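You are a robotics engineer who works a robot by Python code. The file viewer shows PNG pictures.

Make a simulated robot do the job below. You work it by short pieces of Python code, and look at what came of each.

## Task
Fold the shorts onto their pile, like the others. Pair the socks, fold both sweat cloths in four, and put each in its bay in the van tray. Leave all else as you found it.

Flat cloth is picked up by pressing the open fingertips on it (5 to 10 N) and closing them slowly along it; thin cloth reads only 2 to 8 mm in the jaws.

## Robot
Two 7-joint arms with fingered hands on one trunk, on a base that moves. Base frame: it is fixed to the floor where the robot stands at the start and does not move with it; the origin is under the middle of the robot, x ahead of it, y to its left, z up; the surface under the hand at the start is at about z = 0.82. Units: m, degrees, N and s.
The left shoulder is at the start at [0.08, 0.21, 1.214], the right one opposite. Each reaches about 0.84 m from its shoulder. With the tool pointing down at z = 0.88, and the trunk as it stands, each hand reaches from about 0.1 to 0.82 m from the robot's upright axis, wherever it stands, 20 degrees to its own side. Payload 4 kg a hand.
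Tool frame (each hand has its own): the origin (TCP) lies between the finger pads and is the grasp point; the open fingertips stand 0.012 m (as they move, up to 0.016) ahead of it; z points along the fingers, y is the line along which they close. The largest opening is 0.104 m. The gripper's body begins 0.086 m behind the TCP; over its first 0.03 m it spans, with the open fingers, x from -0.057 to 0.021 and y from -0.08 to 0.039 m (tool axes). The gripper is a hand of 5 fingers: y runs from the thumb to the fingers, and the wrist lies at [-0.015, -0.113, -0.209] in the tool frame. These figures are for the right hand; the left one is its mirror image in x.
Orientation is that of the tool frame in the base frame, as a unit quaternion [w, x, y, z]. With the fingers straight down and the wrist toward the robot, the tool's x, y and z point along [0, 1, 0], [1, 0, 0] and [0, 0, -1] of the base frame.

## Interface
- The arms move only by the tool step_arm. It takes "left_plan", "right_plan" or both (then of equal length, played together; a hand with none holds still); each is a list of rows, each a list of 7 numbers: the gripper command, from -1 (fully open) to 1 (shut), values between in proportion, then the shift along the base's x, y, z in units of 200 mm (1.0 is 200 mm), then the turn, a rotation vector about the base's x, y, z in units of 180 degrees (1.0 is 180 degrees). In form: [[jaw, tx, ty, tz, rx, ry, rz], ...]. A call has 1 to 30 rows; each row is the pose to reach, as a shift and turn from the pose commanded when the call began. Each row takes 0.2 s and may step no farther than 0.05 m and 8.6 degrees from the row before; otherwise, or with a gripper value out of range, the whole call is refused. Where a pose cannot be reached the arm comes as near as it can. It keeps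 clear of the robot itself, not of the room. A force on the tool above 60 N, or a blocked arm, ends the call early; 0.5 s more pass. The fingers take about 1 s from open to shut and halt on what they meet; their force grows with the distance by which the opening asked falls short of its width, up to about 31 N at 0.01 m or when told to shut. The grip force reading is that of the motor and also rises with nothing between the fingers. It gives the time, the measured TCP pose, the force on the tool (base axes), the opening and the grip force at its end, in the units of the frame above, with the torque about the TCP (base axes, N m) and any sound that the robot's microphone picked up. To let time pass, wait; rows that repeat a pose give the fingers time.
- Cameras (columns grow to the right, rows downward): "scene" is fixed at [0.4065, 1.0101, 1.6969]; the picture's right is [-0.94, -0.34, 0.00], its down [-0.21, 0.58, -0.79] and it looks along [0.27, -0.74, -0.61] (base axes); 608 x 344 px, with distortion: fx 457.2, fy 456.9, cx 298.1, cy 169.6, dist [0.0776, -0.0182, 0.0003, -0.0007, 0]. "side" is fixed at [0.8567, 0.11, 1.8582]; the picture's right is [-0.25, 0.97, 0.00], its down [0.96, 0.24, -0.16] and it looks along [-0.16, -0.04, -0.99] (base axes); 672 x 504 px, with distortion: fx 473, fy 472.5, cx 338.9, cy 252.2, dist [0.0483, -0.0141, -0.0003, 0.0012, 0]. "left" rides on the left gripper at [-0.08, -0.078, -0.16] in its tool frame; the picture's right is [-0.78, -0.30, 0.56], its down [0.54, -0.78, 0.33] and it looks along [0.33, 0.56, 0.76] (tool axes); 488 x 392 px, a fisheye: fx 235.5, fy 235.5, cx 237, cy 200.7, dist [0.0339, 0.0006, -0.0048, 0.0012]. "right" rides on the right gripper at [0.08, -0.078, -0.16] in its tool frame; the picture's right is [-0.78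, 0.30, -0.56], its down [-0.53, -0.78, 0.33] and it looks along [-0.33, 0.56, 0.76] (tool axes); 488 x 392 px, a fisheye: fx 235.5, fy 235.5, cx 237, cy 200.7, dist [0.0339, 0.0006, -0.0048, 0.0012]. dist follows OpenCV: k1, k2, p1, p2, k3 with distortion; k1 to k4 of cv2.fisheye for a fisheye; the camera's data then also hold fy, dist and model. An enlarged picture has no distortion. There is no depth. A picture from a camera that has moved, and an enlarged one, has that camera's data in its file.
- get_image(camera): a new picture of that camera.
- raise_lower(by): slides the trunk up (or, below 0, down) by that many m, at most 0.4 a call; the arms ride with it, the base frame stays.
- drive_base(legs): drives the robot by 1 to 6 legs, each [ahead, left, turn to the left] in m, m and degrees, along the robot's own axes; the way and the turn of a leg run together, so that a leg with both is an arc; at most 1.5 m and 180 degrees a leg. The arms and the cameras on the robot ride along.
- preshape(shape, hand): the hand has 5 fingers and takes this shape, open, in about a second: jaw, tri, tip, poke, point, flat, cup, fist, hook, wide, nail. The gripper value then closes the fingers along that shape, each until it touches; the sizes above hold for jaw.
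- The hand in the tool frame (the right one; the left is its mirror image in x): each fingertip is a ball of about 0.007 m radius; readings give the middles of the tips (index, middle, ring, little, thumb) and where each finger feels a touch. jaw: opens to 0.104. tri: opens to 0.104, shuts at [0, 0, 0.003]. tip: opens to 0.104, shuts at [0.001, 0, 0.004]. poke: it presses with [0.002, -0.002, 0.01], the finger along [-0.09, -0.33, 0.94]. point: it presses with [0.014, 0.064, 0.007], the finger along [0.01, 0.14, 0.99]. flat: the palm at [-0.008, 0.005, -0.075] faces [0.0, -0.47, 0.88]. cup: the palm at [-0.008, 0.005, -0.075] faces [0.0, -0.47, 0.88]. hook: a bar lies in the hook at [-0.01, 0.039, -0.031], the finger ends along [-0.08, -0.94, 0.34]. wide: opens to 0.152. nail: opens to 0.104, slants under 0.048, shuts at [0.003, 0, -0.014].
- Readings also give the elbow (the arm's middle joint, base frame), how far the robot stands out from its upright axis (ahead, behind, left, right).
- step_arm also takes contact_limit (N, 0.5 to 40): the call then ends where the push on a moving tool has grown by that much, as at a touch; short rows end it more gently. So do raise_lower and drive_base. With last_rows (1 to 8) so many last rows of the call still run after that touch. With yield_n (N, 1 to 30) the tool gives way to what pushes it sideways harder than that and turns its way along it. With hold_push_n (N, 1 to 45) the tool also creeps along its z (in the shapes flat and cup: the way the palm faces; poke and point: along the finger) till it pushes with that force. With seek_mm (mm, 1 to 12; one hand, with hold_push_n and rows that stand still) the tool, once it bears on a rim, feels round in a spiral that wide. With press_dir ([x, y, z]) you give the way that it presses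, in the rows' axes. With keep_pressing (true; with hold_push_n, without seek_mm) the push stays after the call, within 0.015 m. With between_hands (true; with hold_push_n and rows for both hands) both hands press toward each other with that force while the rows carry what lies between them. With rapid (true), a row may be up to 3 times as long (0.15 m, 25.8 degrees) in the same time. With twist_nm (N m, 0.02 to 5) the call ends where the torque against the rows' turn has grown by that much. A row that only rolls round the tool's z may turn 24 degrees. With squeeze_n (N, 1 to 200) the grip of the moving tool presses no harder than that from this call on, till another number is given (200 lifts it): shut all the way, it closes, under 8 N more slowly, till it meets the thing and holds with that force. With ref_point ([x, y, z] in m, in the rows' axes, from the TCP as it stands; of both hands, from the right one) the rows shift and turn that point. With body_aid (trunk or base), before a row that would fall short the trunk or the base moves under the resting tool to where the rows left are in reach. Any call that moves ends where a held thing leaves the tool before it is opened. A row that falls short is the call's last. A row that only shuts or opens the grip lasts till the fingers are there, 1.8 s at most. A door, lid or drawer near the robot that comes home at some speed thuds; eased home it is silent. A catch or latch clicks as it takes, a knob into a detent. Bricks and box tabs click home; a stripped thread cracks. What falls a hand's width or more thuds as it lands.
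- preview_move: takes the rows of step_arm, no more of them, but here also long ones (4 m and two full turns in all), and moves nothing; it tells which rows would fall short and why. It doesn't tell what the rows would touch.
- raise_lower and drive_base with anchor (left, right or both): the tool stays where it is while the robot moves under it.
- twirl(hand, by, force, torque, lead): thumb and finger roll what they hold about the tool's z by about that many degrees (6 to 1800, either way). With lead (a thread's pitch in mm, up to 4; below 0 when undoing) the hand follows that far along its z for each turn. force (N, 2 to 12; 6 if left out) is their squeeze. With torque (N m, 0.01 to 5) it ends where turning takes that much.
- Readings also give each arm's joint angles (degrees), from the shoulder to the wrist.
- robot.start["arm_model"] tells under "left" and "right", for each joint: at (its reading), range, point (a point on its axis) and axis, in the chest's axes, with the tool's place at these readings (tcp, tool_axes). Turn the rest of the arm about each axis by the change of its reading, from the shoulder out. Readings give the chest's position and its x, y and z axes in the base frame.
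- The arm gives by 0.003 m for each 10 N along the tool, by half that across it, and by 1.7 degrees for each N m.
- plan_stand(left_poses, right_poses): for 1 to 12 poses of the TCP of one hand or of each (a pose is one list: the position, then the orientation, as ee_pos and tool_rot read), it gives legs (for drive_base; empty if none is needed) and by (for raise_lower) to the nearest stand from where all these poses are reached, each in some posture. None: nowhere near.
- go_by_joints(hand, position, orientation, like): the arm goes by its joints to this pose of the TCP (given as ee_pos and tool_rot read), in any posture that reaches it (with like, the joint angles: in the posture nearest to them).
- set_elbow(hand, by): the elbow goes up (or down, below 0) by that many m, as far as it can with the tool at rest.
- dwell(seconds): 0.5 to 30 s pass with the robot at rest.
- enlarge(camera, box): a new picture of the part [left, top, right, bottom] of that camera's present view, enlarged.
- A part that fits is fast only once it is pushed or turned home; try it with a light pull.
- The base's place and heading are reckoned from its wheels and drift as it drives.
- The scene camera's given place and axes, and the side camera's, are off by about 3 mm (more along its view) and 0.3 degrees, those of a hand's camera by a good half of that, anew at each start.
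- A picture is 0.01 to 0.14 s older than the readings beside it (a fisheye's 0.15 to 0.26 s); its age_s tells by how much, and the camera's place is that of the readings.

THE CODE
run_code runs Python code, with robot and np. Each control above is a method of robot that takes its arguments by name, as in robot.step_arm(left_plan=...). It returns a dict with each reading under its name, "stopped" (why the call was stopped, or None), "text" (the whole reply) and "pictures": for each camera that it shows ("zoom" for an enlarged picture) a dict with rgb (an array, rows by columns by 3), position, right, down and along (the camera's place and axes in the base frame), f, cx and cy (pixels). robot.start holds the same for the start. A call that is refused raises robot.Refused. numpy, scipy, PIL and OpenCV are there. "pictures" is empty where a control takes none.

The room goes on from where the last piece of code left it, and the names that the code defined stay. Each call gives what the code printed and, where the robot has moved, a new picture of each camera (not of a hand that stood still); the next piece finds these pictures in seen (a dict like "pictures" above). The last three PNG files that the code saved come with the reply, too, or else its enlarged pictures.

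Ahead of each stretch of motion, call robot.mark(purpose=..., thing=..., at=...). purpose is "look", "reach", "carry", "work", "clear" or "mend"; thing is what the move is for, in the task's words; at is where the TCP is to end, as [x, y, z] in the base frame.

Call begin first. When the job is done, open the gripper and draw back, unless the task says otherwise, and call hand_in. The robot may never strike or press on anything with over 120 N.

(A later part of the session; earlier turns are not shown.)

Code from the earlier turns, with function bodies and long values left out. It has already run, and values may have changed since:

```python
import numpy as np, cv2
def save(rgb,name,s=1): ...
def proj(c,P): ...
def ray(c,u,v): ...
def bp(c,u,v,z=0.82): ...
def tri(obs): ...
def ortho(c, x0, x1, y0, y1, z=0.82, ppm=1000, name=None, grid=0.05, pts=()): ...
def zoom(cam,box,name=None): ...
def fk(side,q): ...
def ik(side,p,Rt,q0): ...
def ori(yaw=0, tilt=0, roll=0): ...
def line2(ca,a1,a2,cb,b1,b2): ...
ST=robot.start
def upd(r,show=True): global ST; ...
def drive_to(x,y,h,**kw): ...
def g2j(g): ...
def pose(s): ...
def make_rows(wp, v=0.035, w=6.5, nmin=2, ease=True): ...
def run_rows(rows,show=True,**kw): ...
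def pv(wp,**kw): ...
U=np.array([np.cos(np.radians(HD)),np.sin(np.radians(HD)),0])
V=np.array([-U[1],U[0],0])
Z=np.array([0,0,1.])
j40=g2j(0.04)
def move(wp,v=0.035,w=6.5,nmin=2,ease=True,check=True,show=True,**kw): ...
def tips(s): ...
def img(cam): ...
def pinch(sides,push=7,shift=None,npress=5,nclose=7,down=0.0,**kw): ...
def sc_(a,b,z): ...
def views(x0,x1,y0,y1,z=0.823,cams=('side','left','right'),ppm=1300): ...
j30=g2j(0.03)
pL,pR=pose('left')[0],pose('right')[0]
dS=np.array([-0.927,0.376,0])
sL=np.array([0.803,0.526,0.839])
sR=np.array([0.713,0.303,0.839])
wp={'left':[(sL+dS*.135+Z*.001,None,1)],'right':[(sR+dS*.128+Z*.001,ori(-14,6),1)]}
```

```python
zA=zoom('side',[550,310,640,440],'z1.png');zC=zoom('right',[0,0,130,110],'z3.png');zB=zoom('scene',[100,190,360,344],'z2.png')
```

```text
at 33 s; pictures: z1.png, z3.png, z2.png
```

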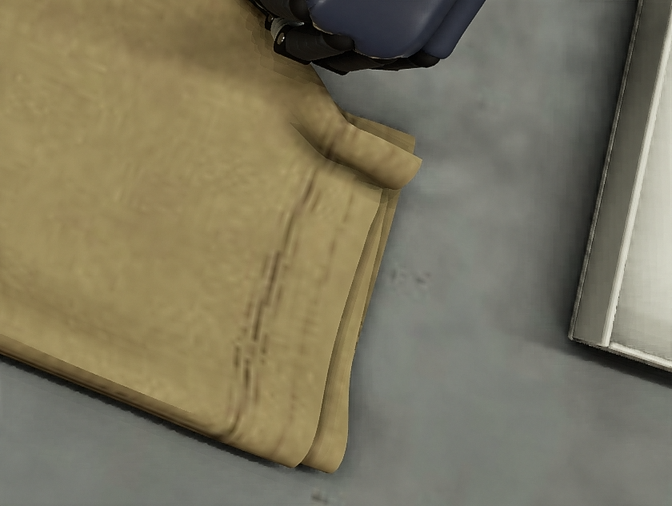

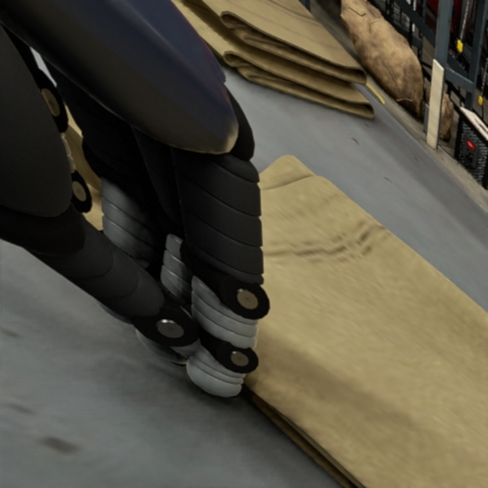

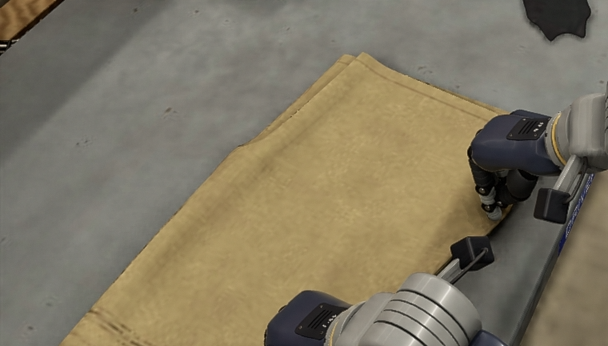

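```python
pL,pR=pose('left')[0],pose('right')[0]
robot.mark(purpose='mend',thing='shorts',at=[0.725,0.646,0.84])
wp={'left':[(pL+np.array([0.005,0.005,0.03]),ori(-15,3),1),([0.765,0.625,0.875],ori(-8,3),1),([0.797,0.637,0.843],ori(-5,3),1)],
    'right':[(pR+np.array([0.005,0,0.035]),ori(-10,6),1),([0.66,0.30,0.91],ori(10,6),j40),([0.70,0.30,0.93],ori(35,3),j40)]}
r=move(wp,v=0.03,show=False)
wp={'left':[([0.785,0.638,0.8405],None,1),([0.722,0.645,0.8405],None,1)]}
r=move(wp,v=0.012)
zA=zoom('side',[520,290,650,440],'z1.png');zB=zoom('right',[100,60,380,300],'z2.png')
```

```text
left [0.7209 0.6464 0.841 ] F [0.1, -0.5, 0.6] gap 0.0 grip 31.7 elb [0.326 0.677 0.913] q [  2.  -3.   1. 115.   2. -72.  -4.]
right [0.7005 0.301  0.9301] F [0.2, 0.2, -0.9] gap 0.0413 grip 0.0 elb [0.392 0.221 0.924] q [ 21.  18. -19. 114.  31. -96. -27.]
t 37.7 base [0.2642, 0.4709, -4.6] chest z 1.2126 stopped None
at 38 s; pictures: scene, right, left, side, z1.png, z2.png
```

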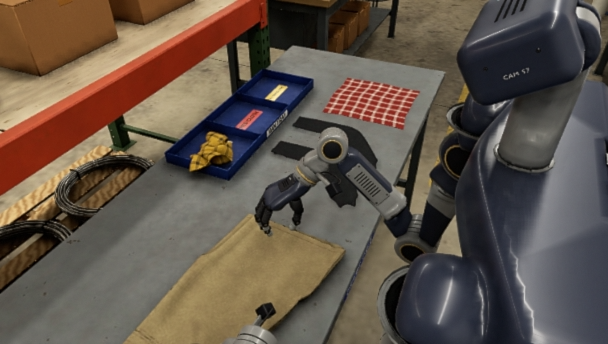

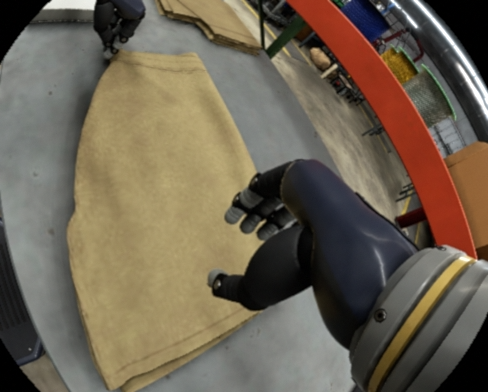

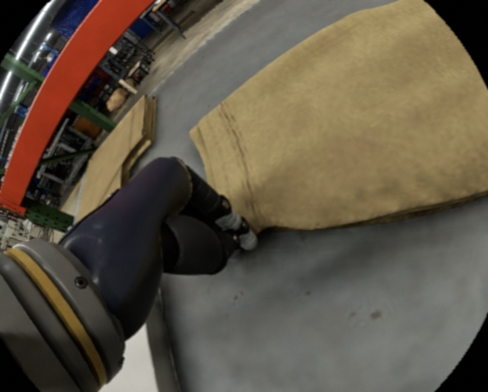

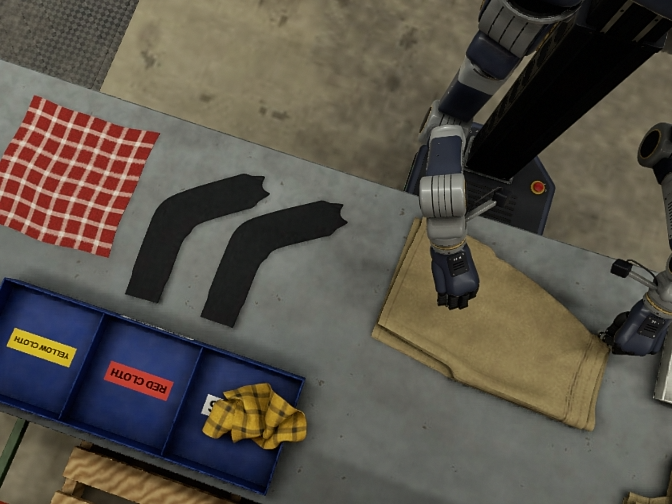

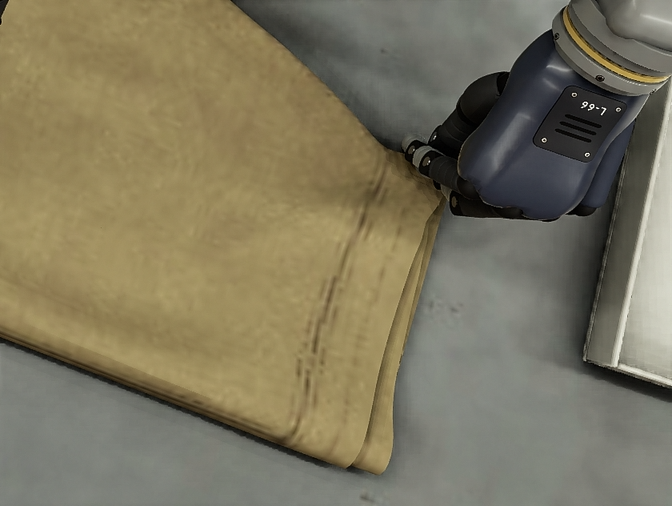

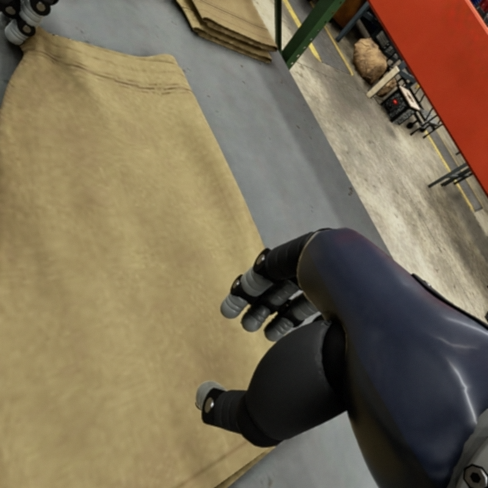

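```python
pL=pose('left')[0]
robot.mark(purpose='clear',thing='shorts',at=[0.78,0.80,1.0])
wp={'left':[(pL+np.array([-0.003,0.002,0.035]),ori(-7,4),1),([0.76,0.74,0.96],ori(-25,8),g2j(0.04)),([0.78,0.80,1.0],ori(-45,8),g2j(0.06))],
    'right':[([0.705,0.33,0.935],ori(42,3),j40),([0.72,0.42,0.94],ori(58,2),j40),([0.725,0.48,0.94],ori(72,0),j40)]}
r=move(wp,v=0.035)
robot.mark(purpose='reach',thing='shorts',at=[0.835,0.47,0.94])
r=upd(robot.drive_base(legs=[[0.11,0,0]]))
v_=views(0.5,1.3,0.05,1.1,z=0.826,ppm=1100)
```

```text
left [0.7814 0.7989 0.9995] F [-0.3, 0.9, 0.7] gap 0.0584 grip 0.2 elb [0.53  0.766 0.98 ] q [  33.   43.   10.   89.   42. -115.  -57.]
right [0.724  0.478  0.9384] F [0.4, -0.2, -0.1] gap 0.0413 grip 0.0 elb [0.5   0.234 0.968] q [  0.  38. -30.  91.  45. -93. -33.]
t 40.8 base [0.2642, 0.4709, -4.6] chest z 1.2121 stopped None
left [0.8894 0.7895 0.9999] F [-1.2, 0.1, -0.1] gap 0.0587 grip 0.1 elb [0.638 0.753 0.98 ] q [  33.   43.   10.   89.   42. -115.  -56.]
right [0.8315 0.4687 0.9397] F [-0.5, -0.6, 0.3] gap 0.0413 grip 0.0 elb [0.61  0.223 0.969] q [  0.  38. -30.  91.  45. -93. -33.]
t 42.7 base [0.3735, 0.4621, -4.7] chest z 1.2136 stopped None
at 43 s; pictures: scene, right, left, side, o1.png, o2.png, o3.png
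```

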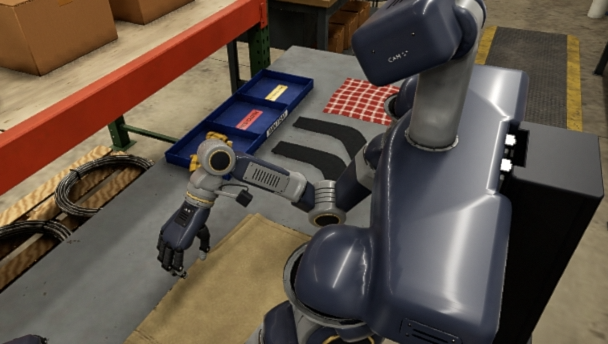

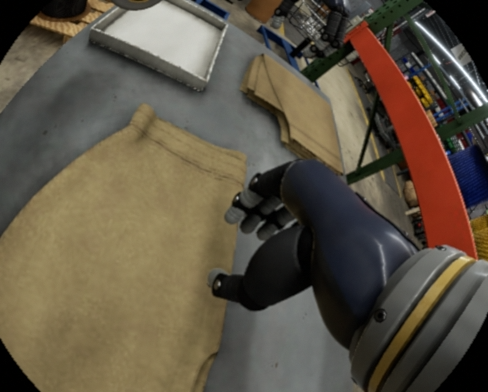

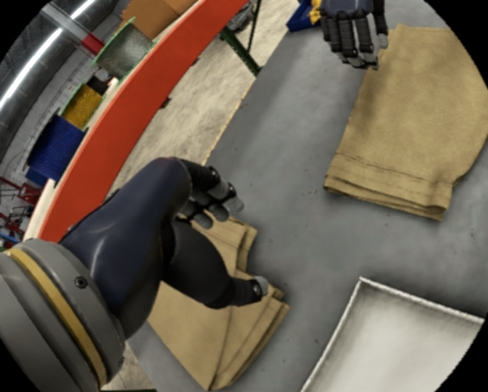

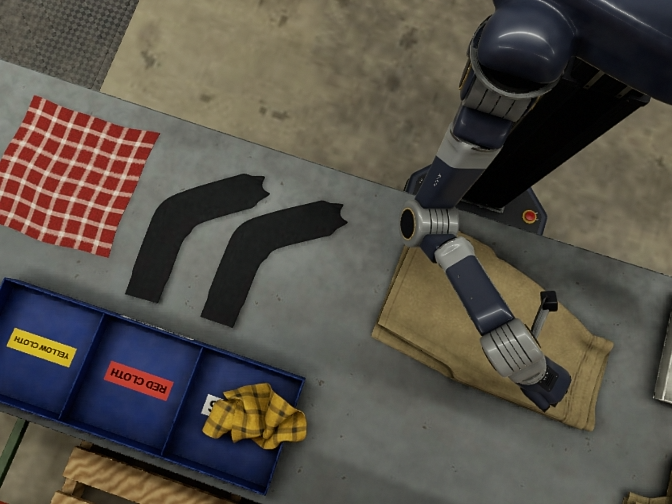

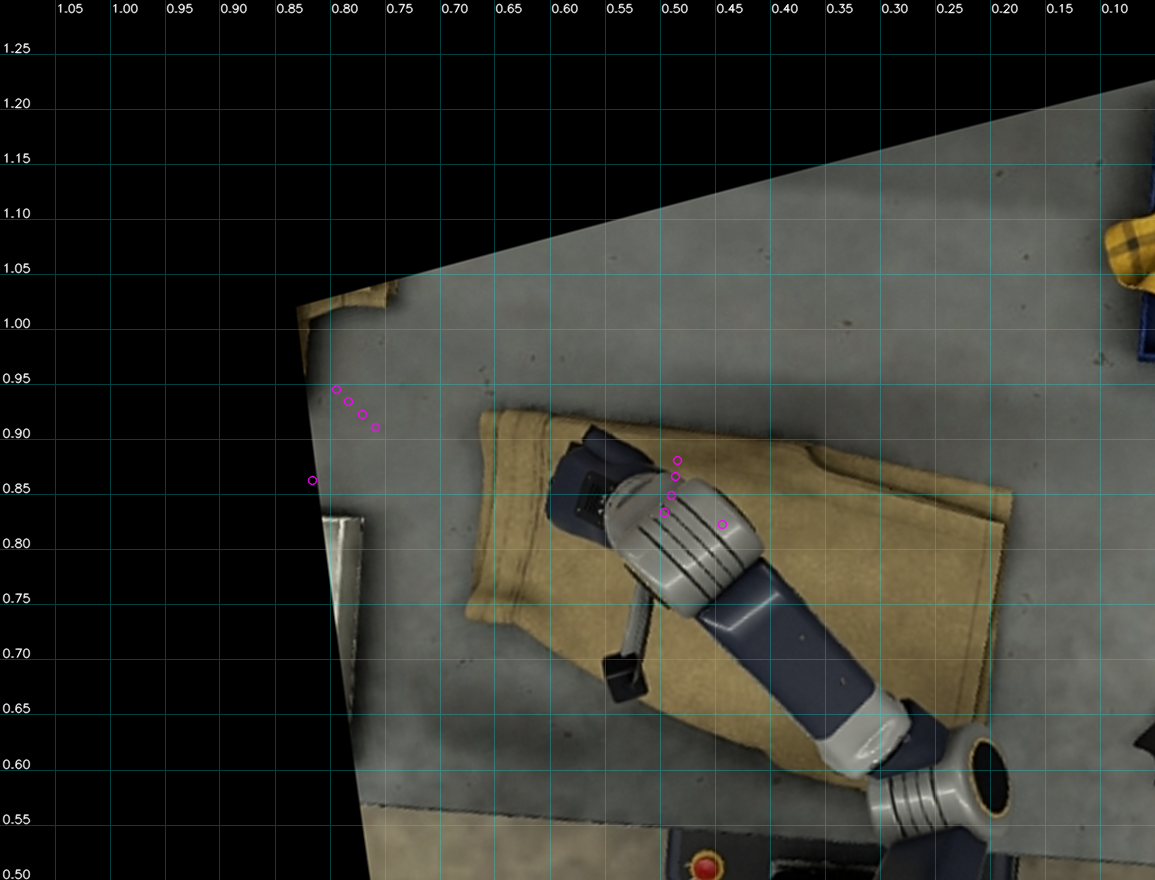

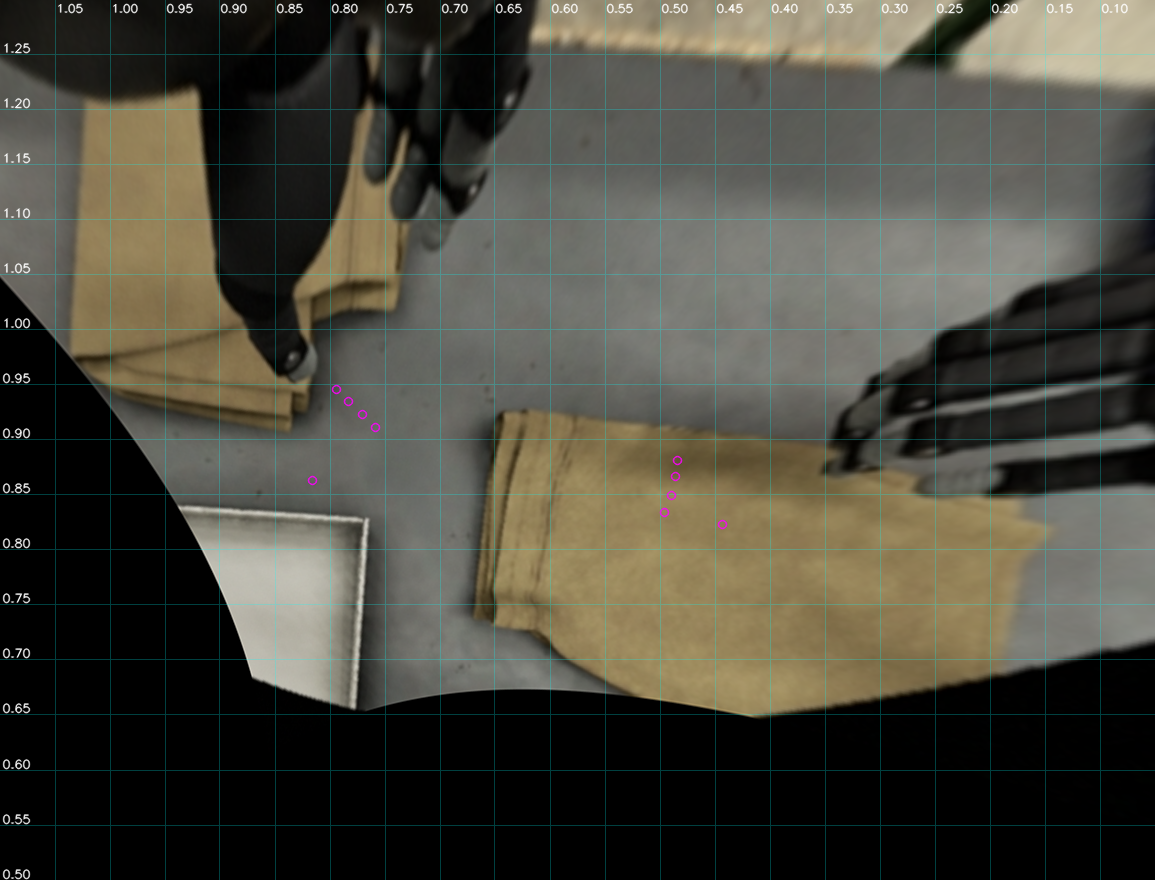

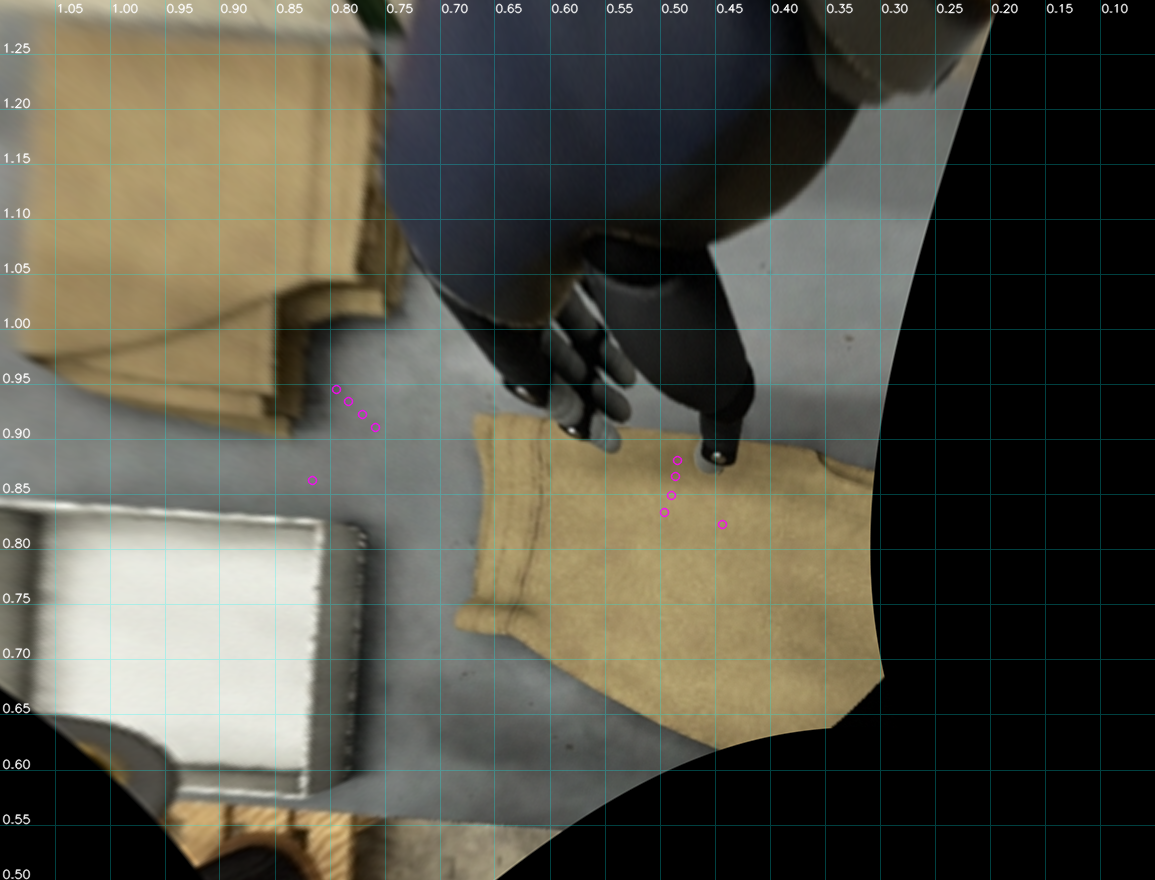

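```python
def tri_app(obs):
    # obs: (camera, apparent x, apparent y, plane z)
    o=[]
    for c,x,y,z in obs:
        u,v=proj(c,[x,y,z])[0];o.append((c,u,v))
    P,e=tri(o);return np.round(P,4),np.round(e,4)
PL,PR=v_['left'],v_['right']
print('top waist near',tri_app([(PL,1.047,0.746,.826),(PR,1.043,0.778,.826)]))
print('top fold near',tri_app([(PL,0.972,1.035,.826),(PR,0.977,1.083,.826)]))
print('top hem near',tri_app([(PL,0.943,0.836,.826),(PR,0.936,0.865,.826)]))
print('low hem near',tri_app([(PL,0.909,0.837,.826),(PR,0.903,0.836,.826)]))
print('my waist far top',tri_app([(PL,0.926,0.622,.826),(v_['side'],0.925,0.643,.826)]))
zB=zoom('left',[310,130,470,240],'z1.png');zP=zoom('right',[225,40,365,190],'z2.png')
ortho(zP,0.88,1.3,0.68,1.1,z=0.855,name='o1.png',ppm=1600)
```

```text
top waist near (array([1.0223, 0.7508, 0.8489]), array([0.0036, 0.0036]))
top fold near (array([0.9522, 1.0137, 0.8551]), array([0.001, 0.001]))
top hem near (array([0.9261, 0.834 , 0.847 ]), array([0.0047, 0.0047]))
low hem near (array([0.9061, 0.8372, 0.8261]), array([0.0027, 0.0027]))
my waist far top (array([0.9208, 0.6324, 0.8433]), array([0.0033, 0.0033]))
at 43 s; pictures: z1.png, z2.png, o1.png
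```

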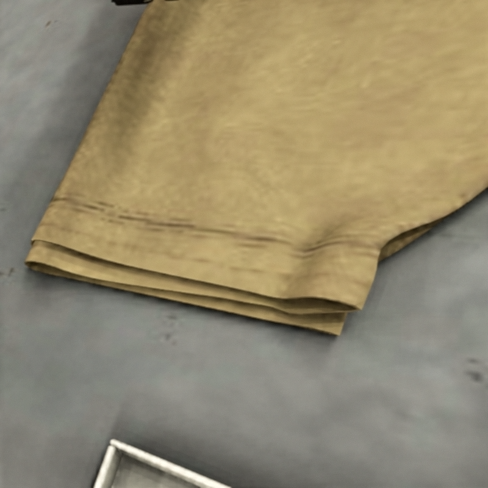

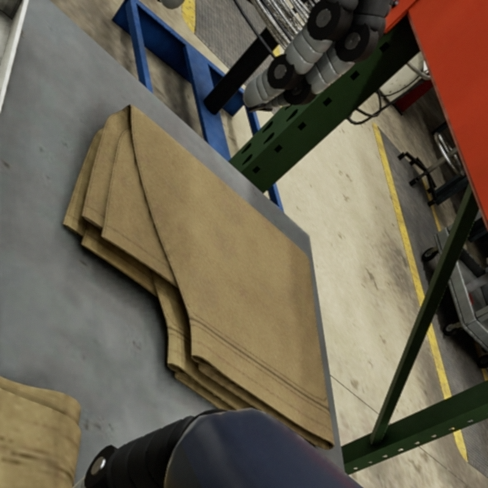

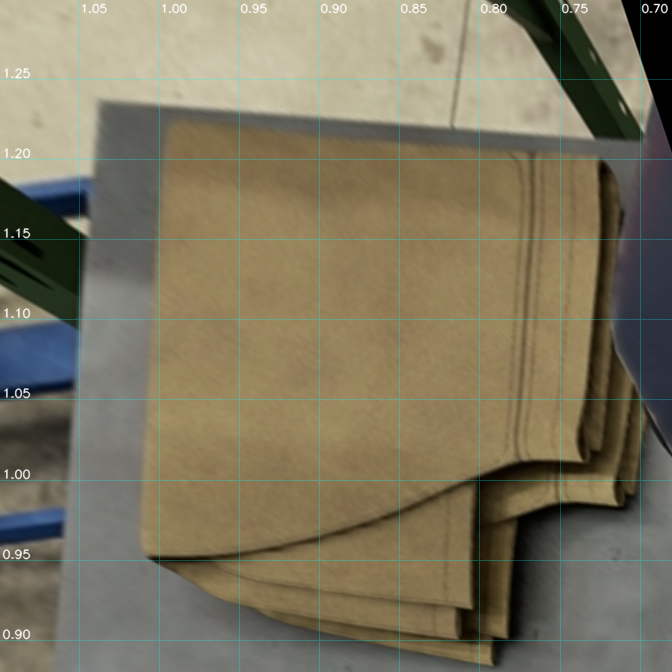

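```python
gW=np.array([0.818,0.639,0.845]);j50=g2j(0.05)
robot.mark(purpose='reach',thing='shorts',at=gW.tolist())
wp={'right':[(gW+np.array([0.002,-0.025,0.045]),ori(84,-4),j50),(gW,ori(85.5,-5),j50)]}
r=move(wp,v=0.035)
print(np.round(tips('right'),3))
zB=zoom('left',[310,110,470,240],'z1.png');zB=zoom('right',[150,160,310,320],'z2.png')
```

```text
left [0.8894 0.7896 0.9997] F [-0.1, -0.5, 0.1] gap 0.0587 grip 0.0 elb [0.638 0.753 0.98 ] q [  33.   43.   10.   89.   42. -115.  -56.]
right [0.8194 0.6395 0.8423] F [0.0, 0.0, -0.6] gap 0.0491 grip 0.2 elb [0.64  0.311 0.999] q [-25.  48. -35.  57.  45. -72. -37.]
t 44.9 base [0.3734, 0.4621, -4.7] chest z 1.2122 stopped None
[[0.816 0.672 0.836]
 [0.833 0.67  0.836]
 [0.85  0.669 0.84 ]
 [0.865 0.672 0.852]
 [0.816 0.608 0.843]]
at 45 s; pictures: scene, right, side, z1.png, z2.png
```

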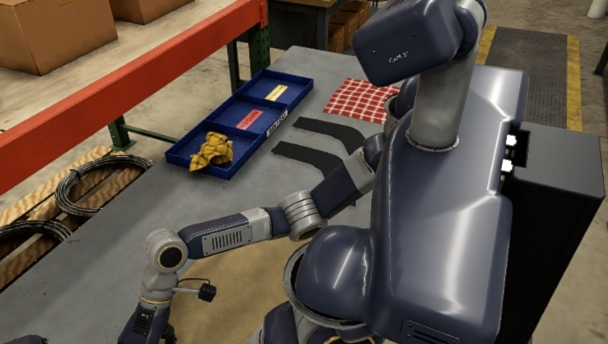

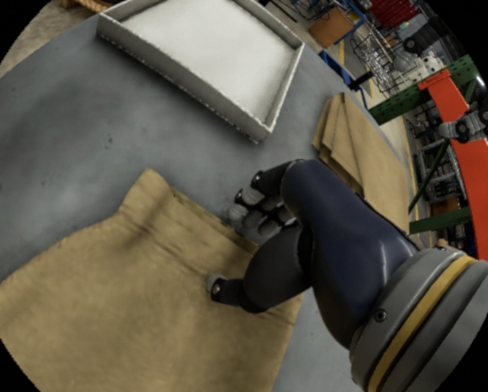

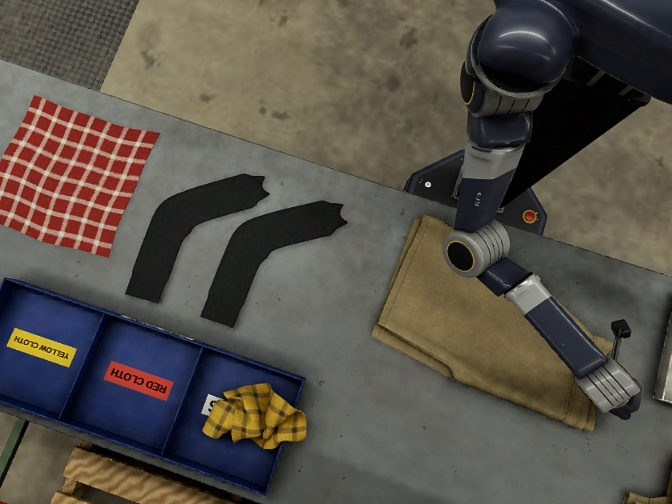

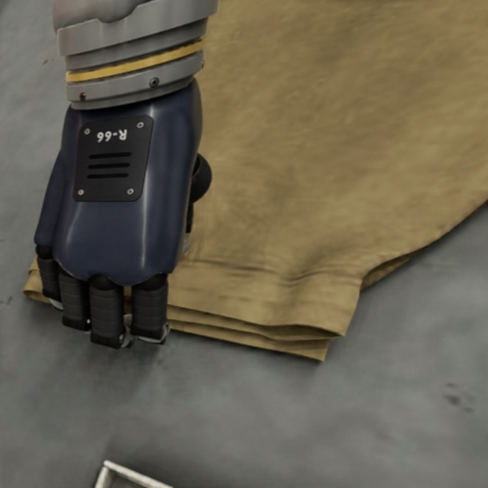

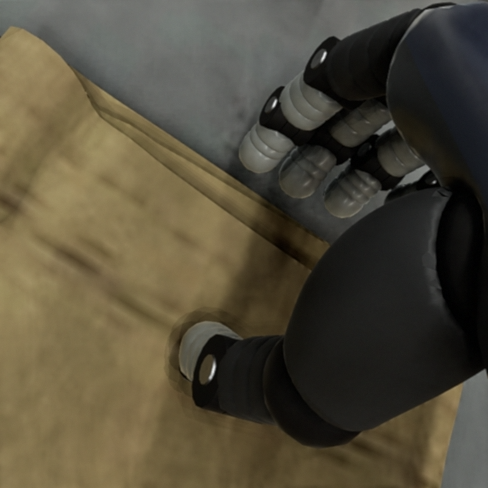

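```python
robot.mark(purpose='work',thing='shorts',at=(gW-V*0.024-Z*.012).tolist())
r=pinch(['right'],8,shift=-V*0.024,down=0.007,npress=5,nclose=8)
print(np.round(tips('right'),3))
zB=zoom('left',[310,110,470,240],'z1.png');zB=zoom('right',[150,160,310,320],'z2.png')
```

```text
left [0.8893 0.7897 0.9998] F [1.0, -0.4, 0.7] gap 0.0587 grip 0.0 elb [0.638 0.753 0.98 ] q [  33.   43.   10.   89.   42. -115.  -56.]
right [0.8182 0.6164 0.8332] F [1.5, 1.8, 7.3] gap 0.0115 grip 30.7 elb [0.629 0.292 0.989] q [-22.  45. -35.  61.  44. -73. -40.]
t 48.2 base [0.3734, 0.4621, -4.7] chest z 1.2132 stopped None
[[0.813 0.632 0.828]
 [0.83  0.628 0.829]
 [0.846 0.623 0.832]
 [0.861 0.624 0.845]
 [0.814 0.616 0.835]]
at 48 s; pictures: scene, right, side, z1.png, z2.png
```

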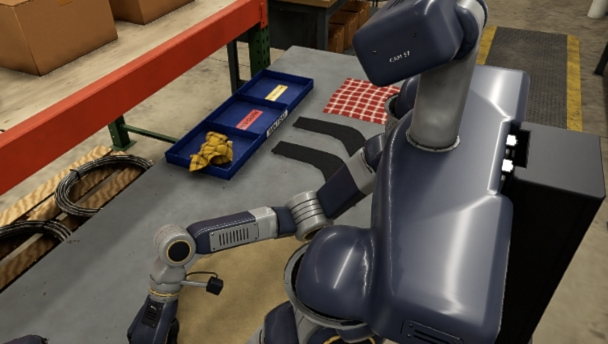

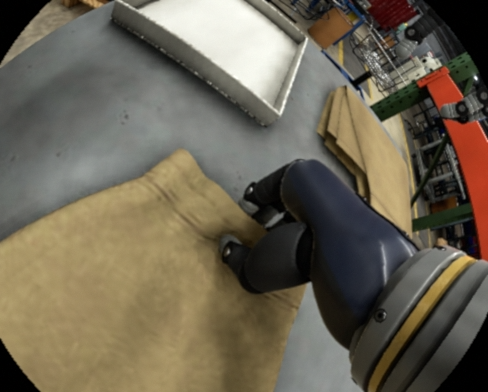

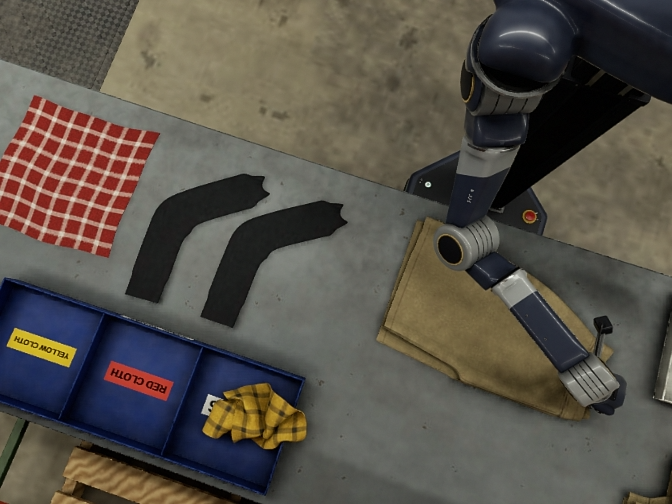

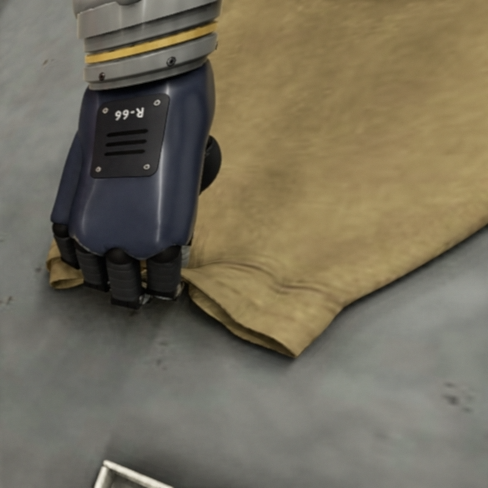

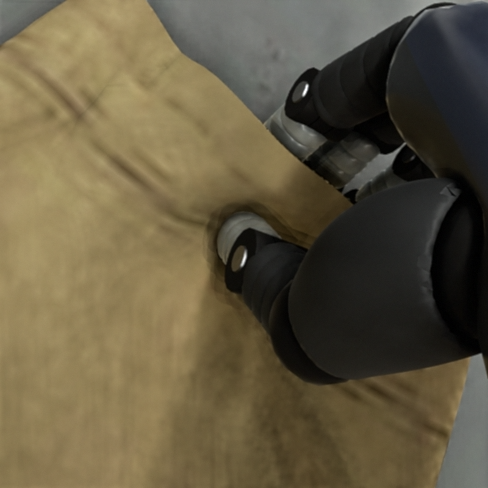

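```python
pR=pose('right')[0];a3=np.radians(5.8);V3=np.array([np.sin(a3),np.cos(a3),0]);U3=np.array([V3[1],-V3[0],0])
F0=pR-V3*0.228;F0[2]=0.835
def arc(th,Rr=0.228,k=0.85): t=np.radians(th);return F0+V3*Rr*np.cos(t)+Z*Rr*k*np.sin(t)
robot.mark(purpose='work',thing='shorts',at=arc(50).tolist())
wp={'right':[(arc(10),ori(85,-4),1),(arc(30),ori(84.5,0),1),(arc(52),ori(84.2,6),1)]}
r=move(wp,v=0.028)
zB=zoom('left',[290,40,480,230],'z1.png')
```

```text
left [0.8895 0.7898 0.9996] F [0.6, 0.8, 0.0] gap 0.0587 grip 0.0 elb [0.638 0.753 0.98 ] q [  33.   43.   10.   89.   42. -115.  -56.]
right [0.8098 0.5265 0.9836] F [-0.5, 0.0, -1.2] gap 0.0035 grip 31.0 elb [0.632 0.251 0.983] q [ -7.  44. -27.  89.  53. -95. -36.]
t 50.7 base [0.3734, 0.4621, -4.7] chest z 1.2125 stopped None
at 51 s; pictures: scene, right, side, z1.png
```

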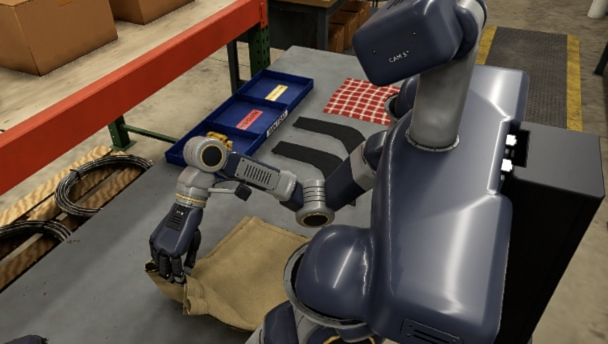

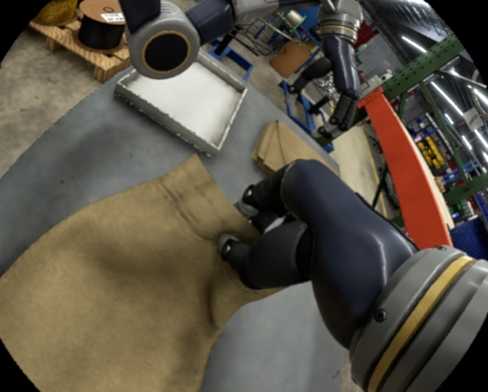

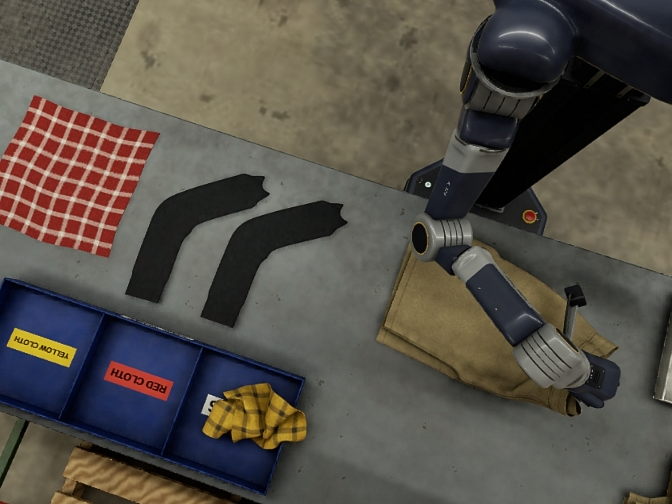

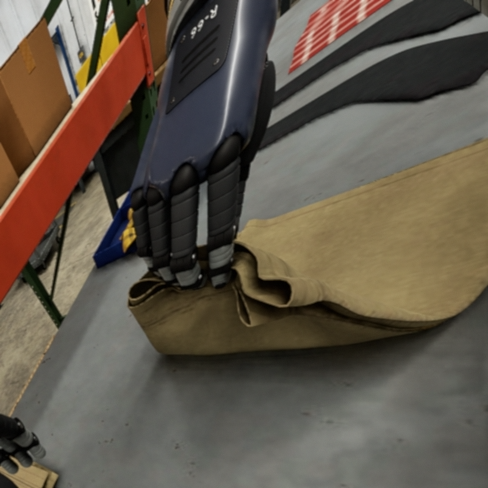

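```python
e=F0-V3*0.222;e[2]=0.856
robot.mark(purpose='work',thing='shorts',at=e.tolist())
wp={'right':[(arc(85,k=.85),ori(84.2,16),1),(arc(120,.222,.8),ori(84.2,26),1),(arc(150,.218,.8),ori(84.2,31),1),(e,ori(84.2,32),1)]}
pv(wp,v=0.028)
r=move(wp,v=0.028)
v_=views(0.5,1.05,0.0,0.6,z=0.835,cams=('side','left','scene'))
```

```text
18 rows
{'stopped': None, 'text': 'every row is in reach\nright fingertips at the last pose, as now bent (base frame): [[0.765, 0.186, 0.858], [0.785, 0.179, 0.857], [0.8, 0.17, 0.858], [0.813, 0.163, 0.868], [0.767, 0.169, 0.856]]', 'every row is in reach': '', 'right fingertips at the last pose, as now bent (base frame)': [[0.765, 0.186, 0.858], [0.785, 0.179, 0.857], [0.8, 0.17, 0.858], [0.813, 0.163, 0.868], [0.767, 0.169, 0.856]]}
left [0.8893 0.7873 0.9989] F [-0.2, -0.1, 0.0] gap 0.0587 grip 0.1 elb [0.638 0.753 0.98 ] q [  33.   43.   10.   88.   42. -115.  -57.]
right [0.7719 0.1705 0.8567] F [-0.2, 0.1, 0.1] gap 0.0033 grip 30.9 elb [0.487 0.078 0.97 ] q [  64.   39.  -53.   62.   97. -106. -100.]
t 55.2 base [0.3734, 0.4621, -4.7] chest z 1.2121 stopped None
at 55 s; pictures: scene, right, side, o1.png, o2.png, o3.png
```

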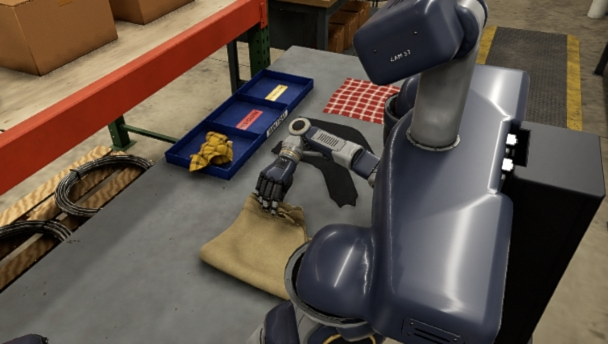

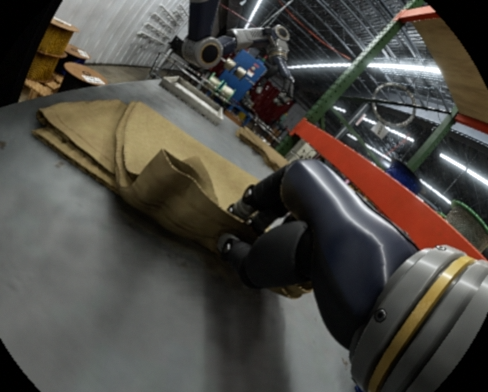

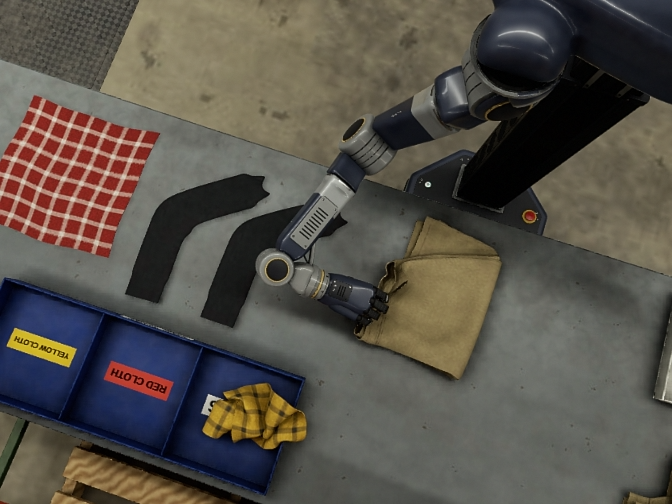

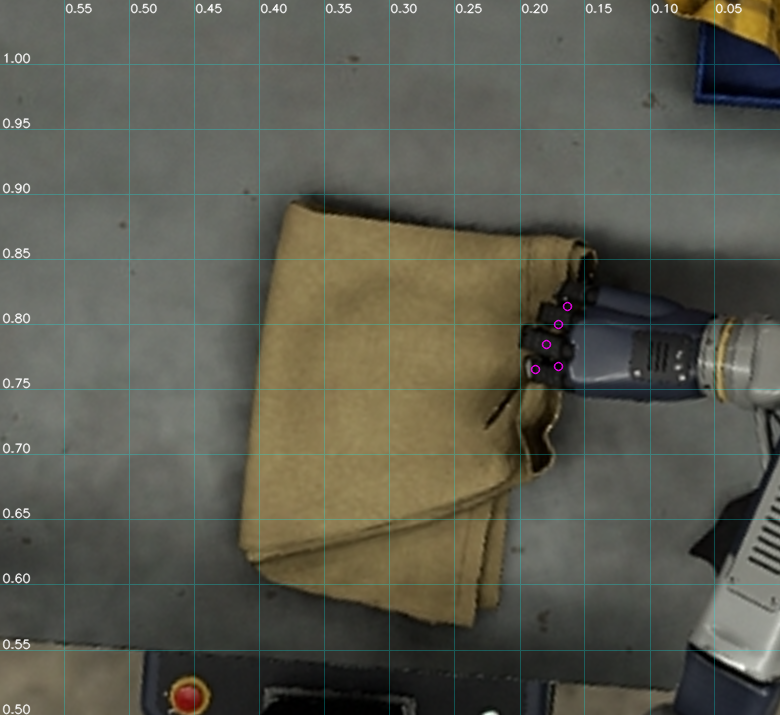

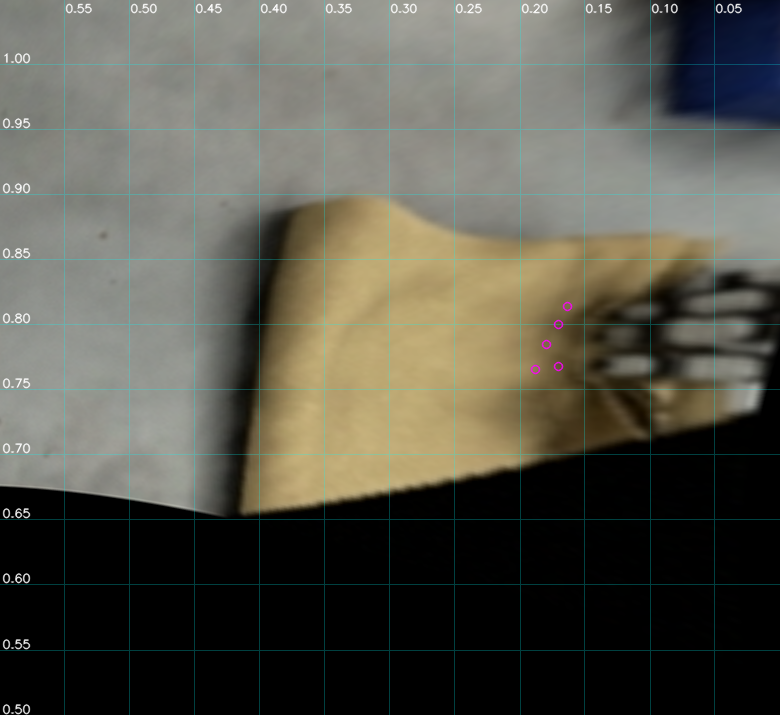

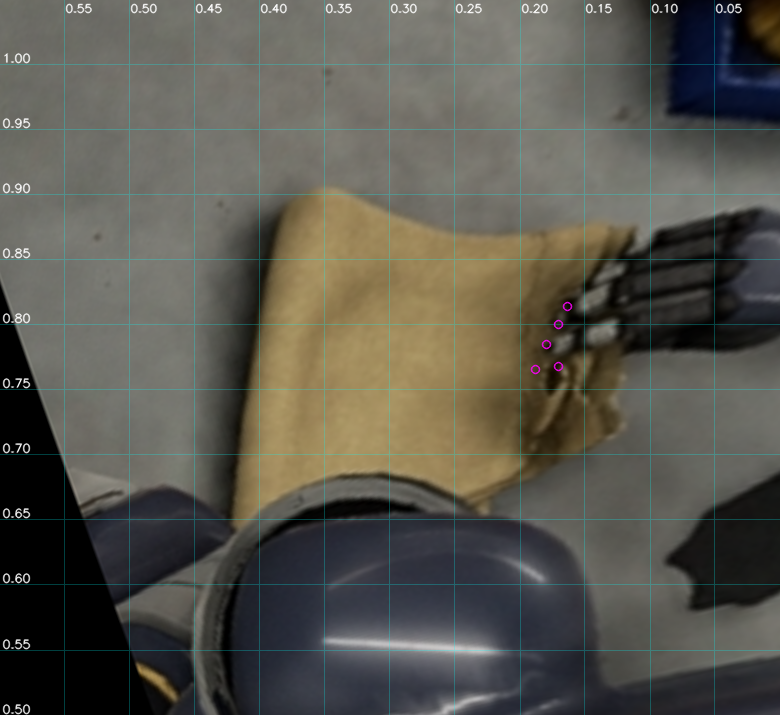

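```python
zA=zoom('side',[330,230,470,370],'z1.png');zB=zoom('scene',[215,165,335,260],'z2.png');zC=zoom('right',[100,110,320,320],'z3.png')
```

```text
at 55 s; pictures: z1.png, z2.png, z3.png
```

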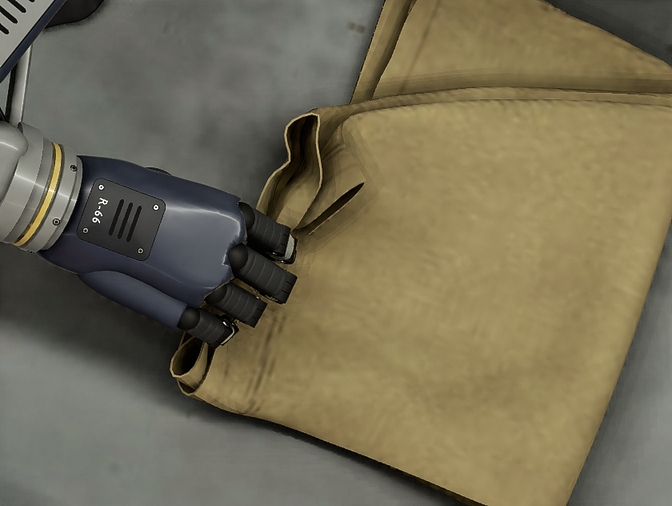

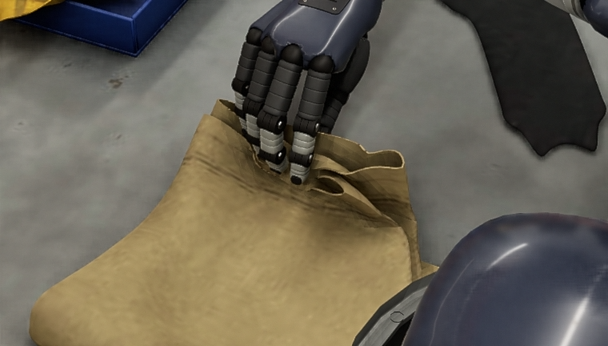

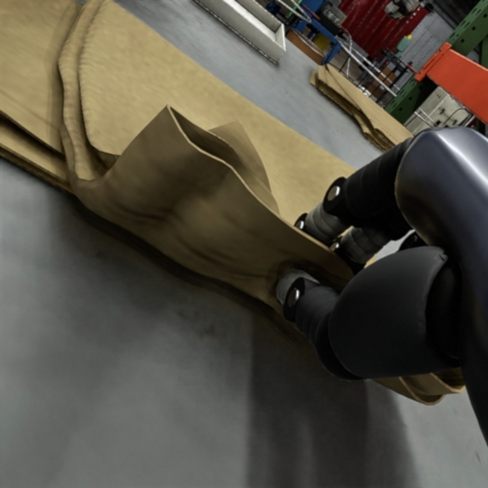

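```python
pR=pose('right')[0]
robot.mark(purpose='clear',thing='shorts',at=(pR-V3*0.085).tolist())
wp={'right':[(pR-V3*0.012+Z*0.002,ori(84.2,22),j40),(pR-V3*0.035-U3*0.008-Z*0.004,ori(84.2,12),j40),(pR-V3*0.088-U3*0.025-Z*0.009,ori(84.2,6),j40)]}
r=move(wp,v=0.012,w=3.5)
zA=zoom('side',[330,230,470,370],'z1.png');zB=zoom('scene',[215,165,335,260],'z2.png');zC=zoom('right',[100,110,320,320],'z3.png')
```

```text
left [0.8892 0.7871 0.9991] F [-0.1, 0.5, 0.2] gap 0.0587 grip 0.0 elb [0.638 0.753 0.98 ] q [  33.   43.   10.   88.   42. -115.  -57.]
right [0.7368 0.0843 0.8475] F [0.1, -0.2, -0.4] gap 0.04 grip 0.0 elb [0.453 0.039 0.999] q [  76.   46.  -64.   73.   84. -104.  -96.]
t 58.1 base [0.3734, 0.4621, -4.7] chest z 1.2123 stopped None
at 58 s; pictures: scene, right, side, z1.png, z2.png, z3.png
```

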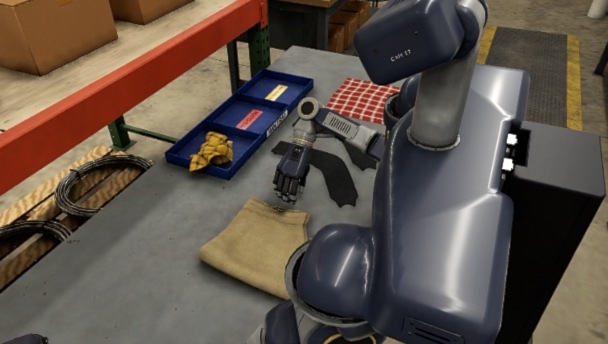

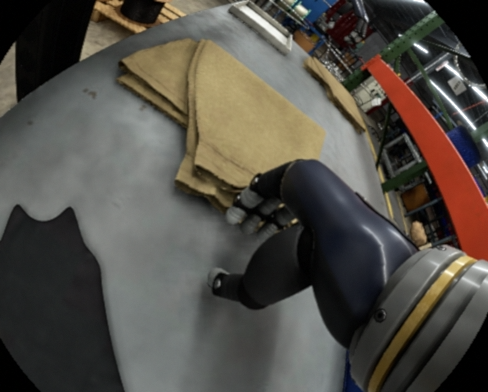

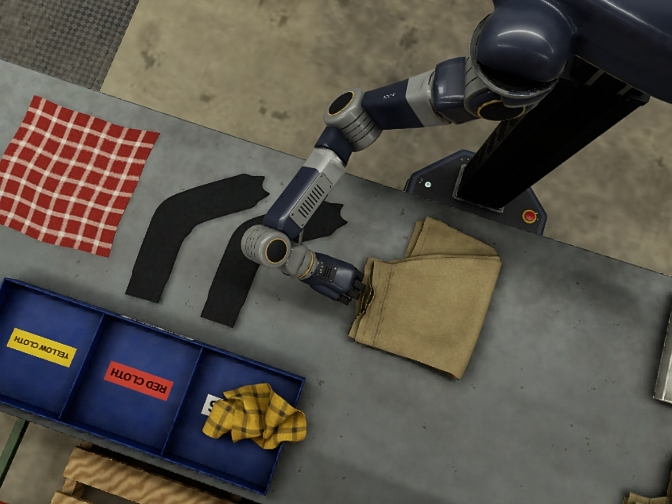

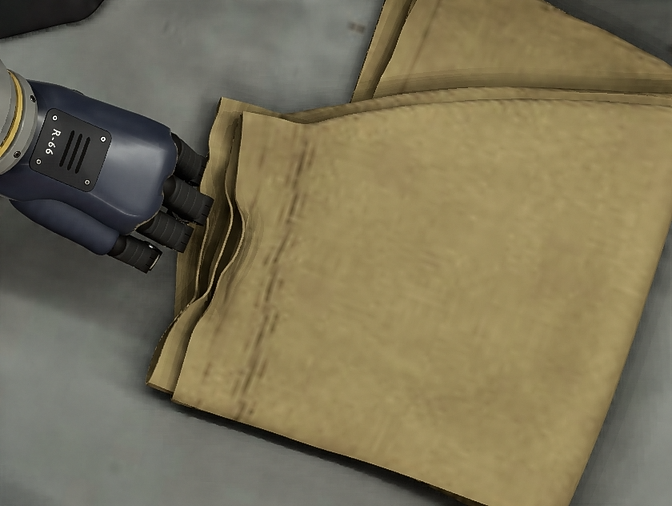

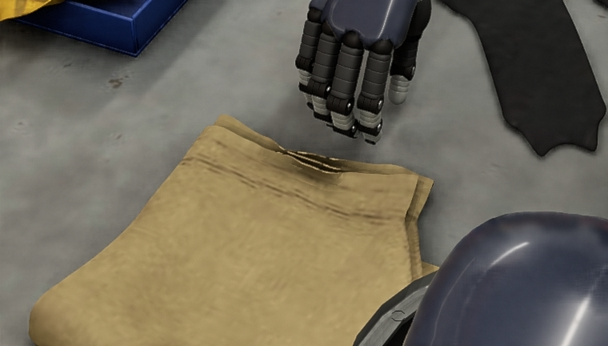

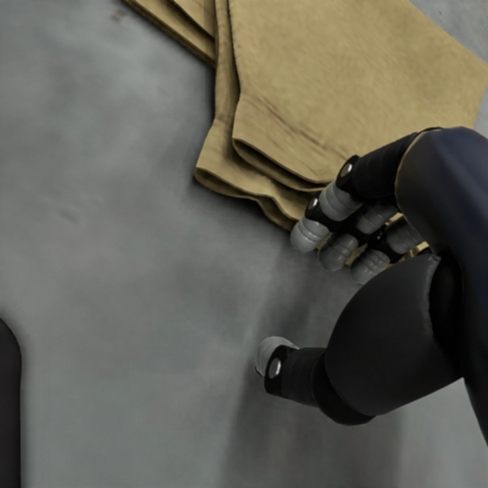

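```python
v_=views(0.5,1.0,0.05,0.55,z=0.836,cams=('side','scene'),ppm=1600)
print(tri([(zB,35,320)]+[(zA,565,500)]))
q=np.array(ST['left_joint angles'])
for x,y,z,tl in [(.39,-.06,.84,5),(.42,-.08,.95,15),(.48,-.08,1.05,28),(.55,-.05,1.14,38),(.58,-.03,1.16,40),(.58,.06,1.05,35),(.58,.18,.94,25),(.58,.26,.87,12)]:
    q,e,er,pts=ik('left',np.array([x,y,z-1.214]),ori(-91,tl),q)
    print(x,y,z,tl,np.round(q),round(e,4),round(er,1),'elbow',np.round(pts[3]+[0,0,1.214],3))
```

```text
(array([0.87643399, 0.38095018, 0.85778948]), [0.006798740263139419, 0.006798740263139386])
0.39 -0.06 0.84 5 [ -8.  20. -19.  89.  43. -87. -58.] 0.0 0.0 elbow [0.162 0.204 0.926]
0.42 -0.08 0.95 15 [ -9.  32. -14.  91.  54. -92. -51.] 0.0 0.0 elbow [0.218 0.193 0.949]
0.48 -0.08 1.05 28 [ -8.  45.  -6.  80.  67. -93. -52.] 0.0 0.0 elbow [0.276 0.184 0.99 ]
0.55 -0.05 1.14 38 [ -5.  61.   0.  62.  75. -95. -57.] 0.0 0.0 elbow [0.33  0.188 1.053]
0.58 -0.03 1.16 40 [ -3.  68.   2.  51.  77. -96. -61.] 0.0 0.0 elbow [0.347 0.196 1.083]
0.58 0.06 1.05 35 [   7.   59.    0.   49.   75. -103.  -75.] 0.0 0.0 elbow [0.322 0.239 1.043]
0.58 0.18 0.94 25 [  19.   59.   -6.   34.   67. -106.  -95.] 0.0 0.0 elbow [0.311 0.292 1.044]
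0.58 0.26 0.87 12 [  24.   63.  -13.   21.   58. -101. -108.] 0.0 0.0 elbow [0.313 0.319 1.063]
at 58 s; pictures: o1.png, o2.png
```

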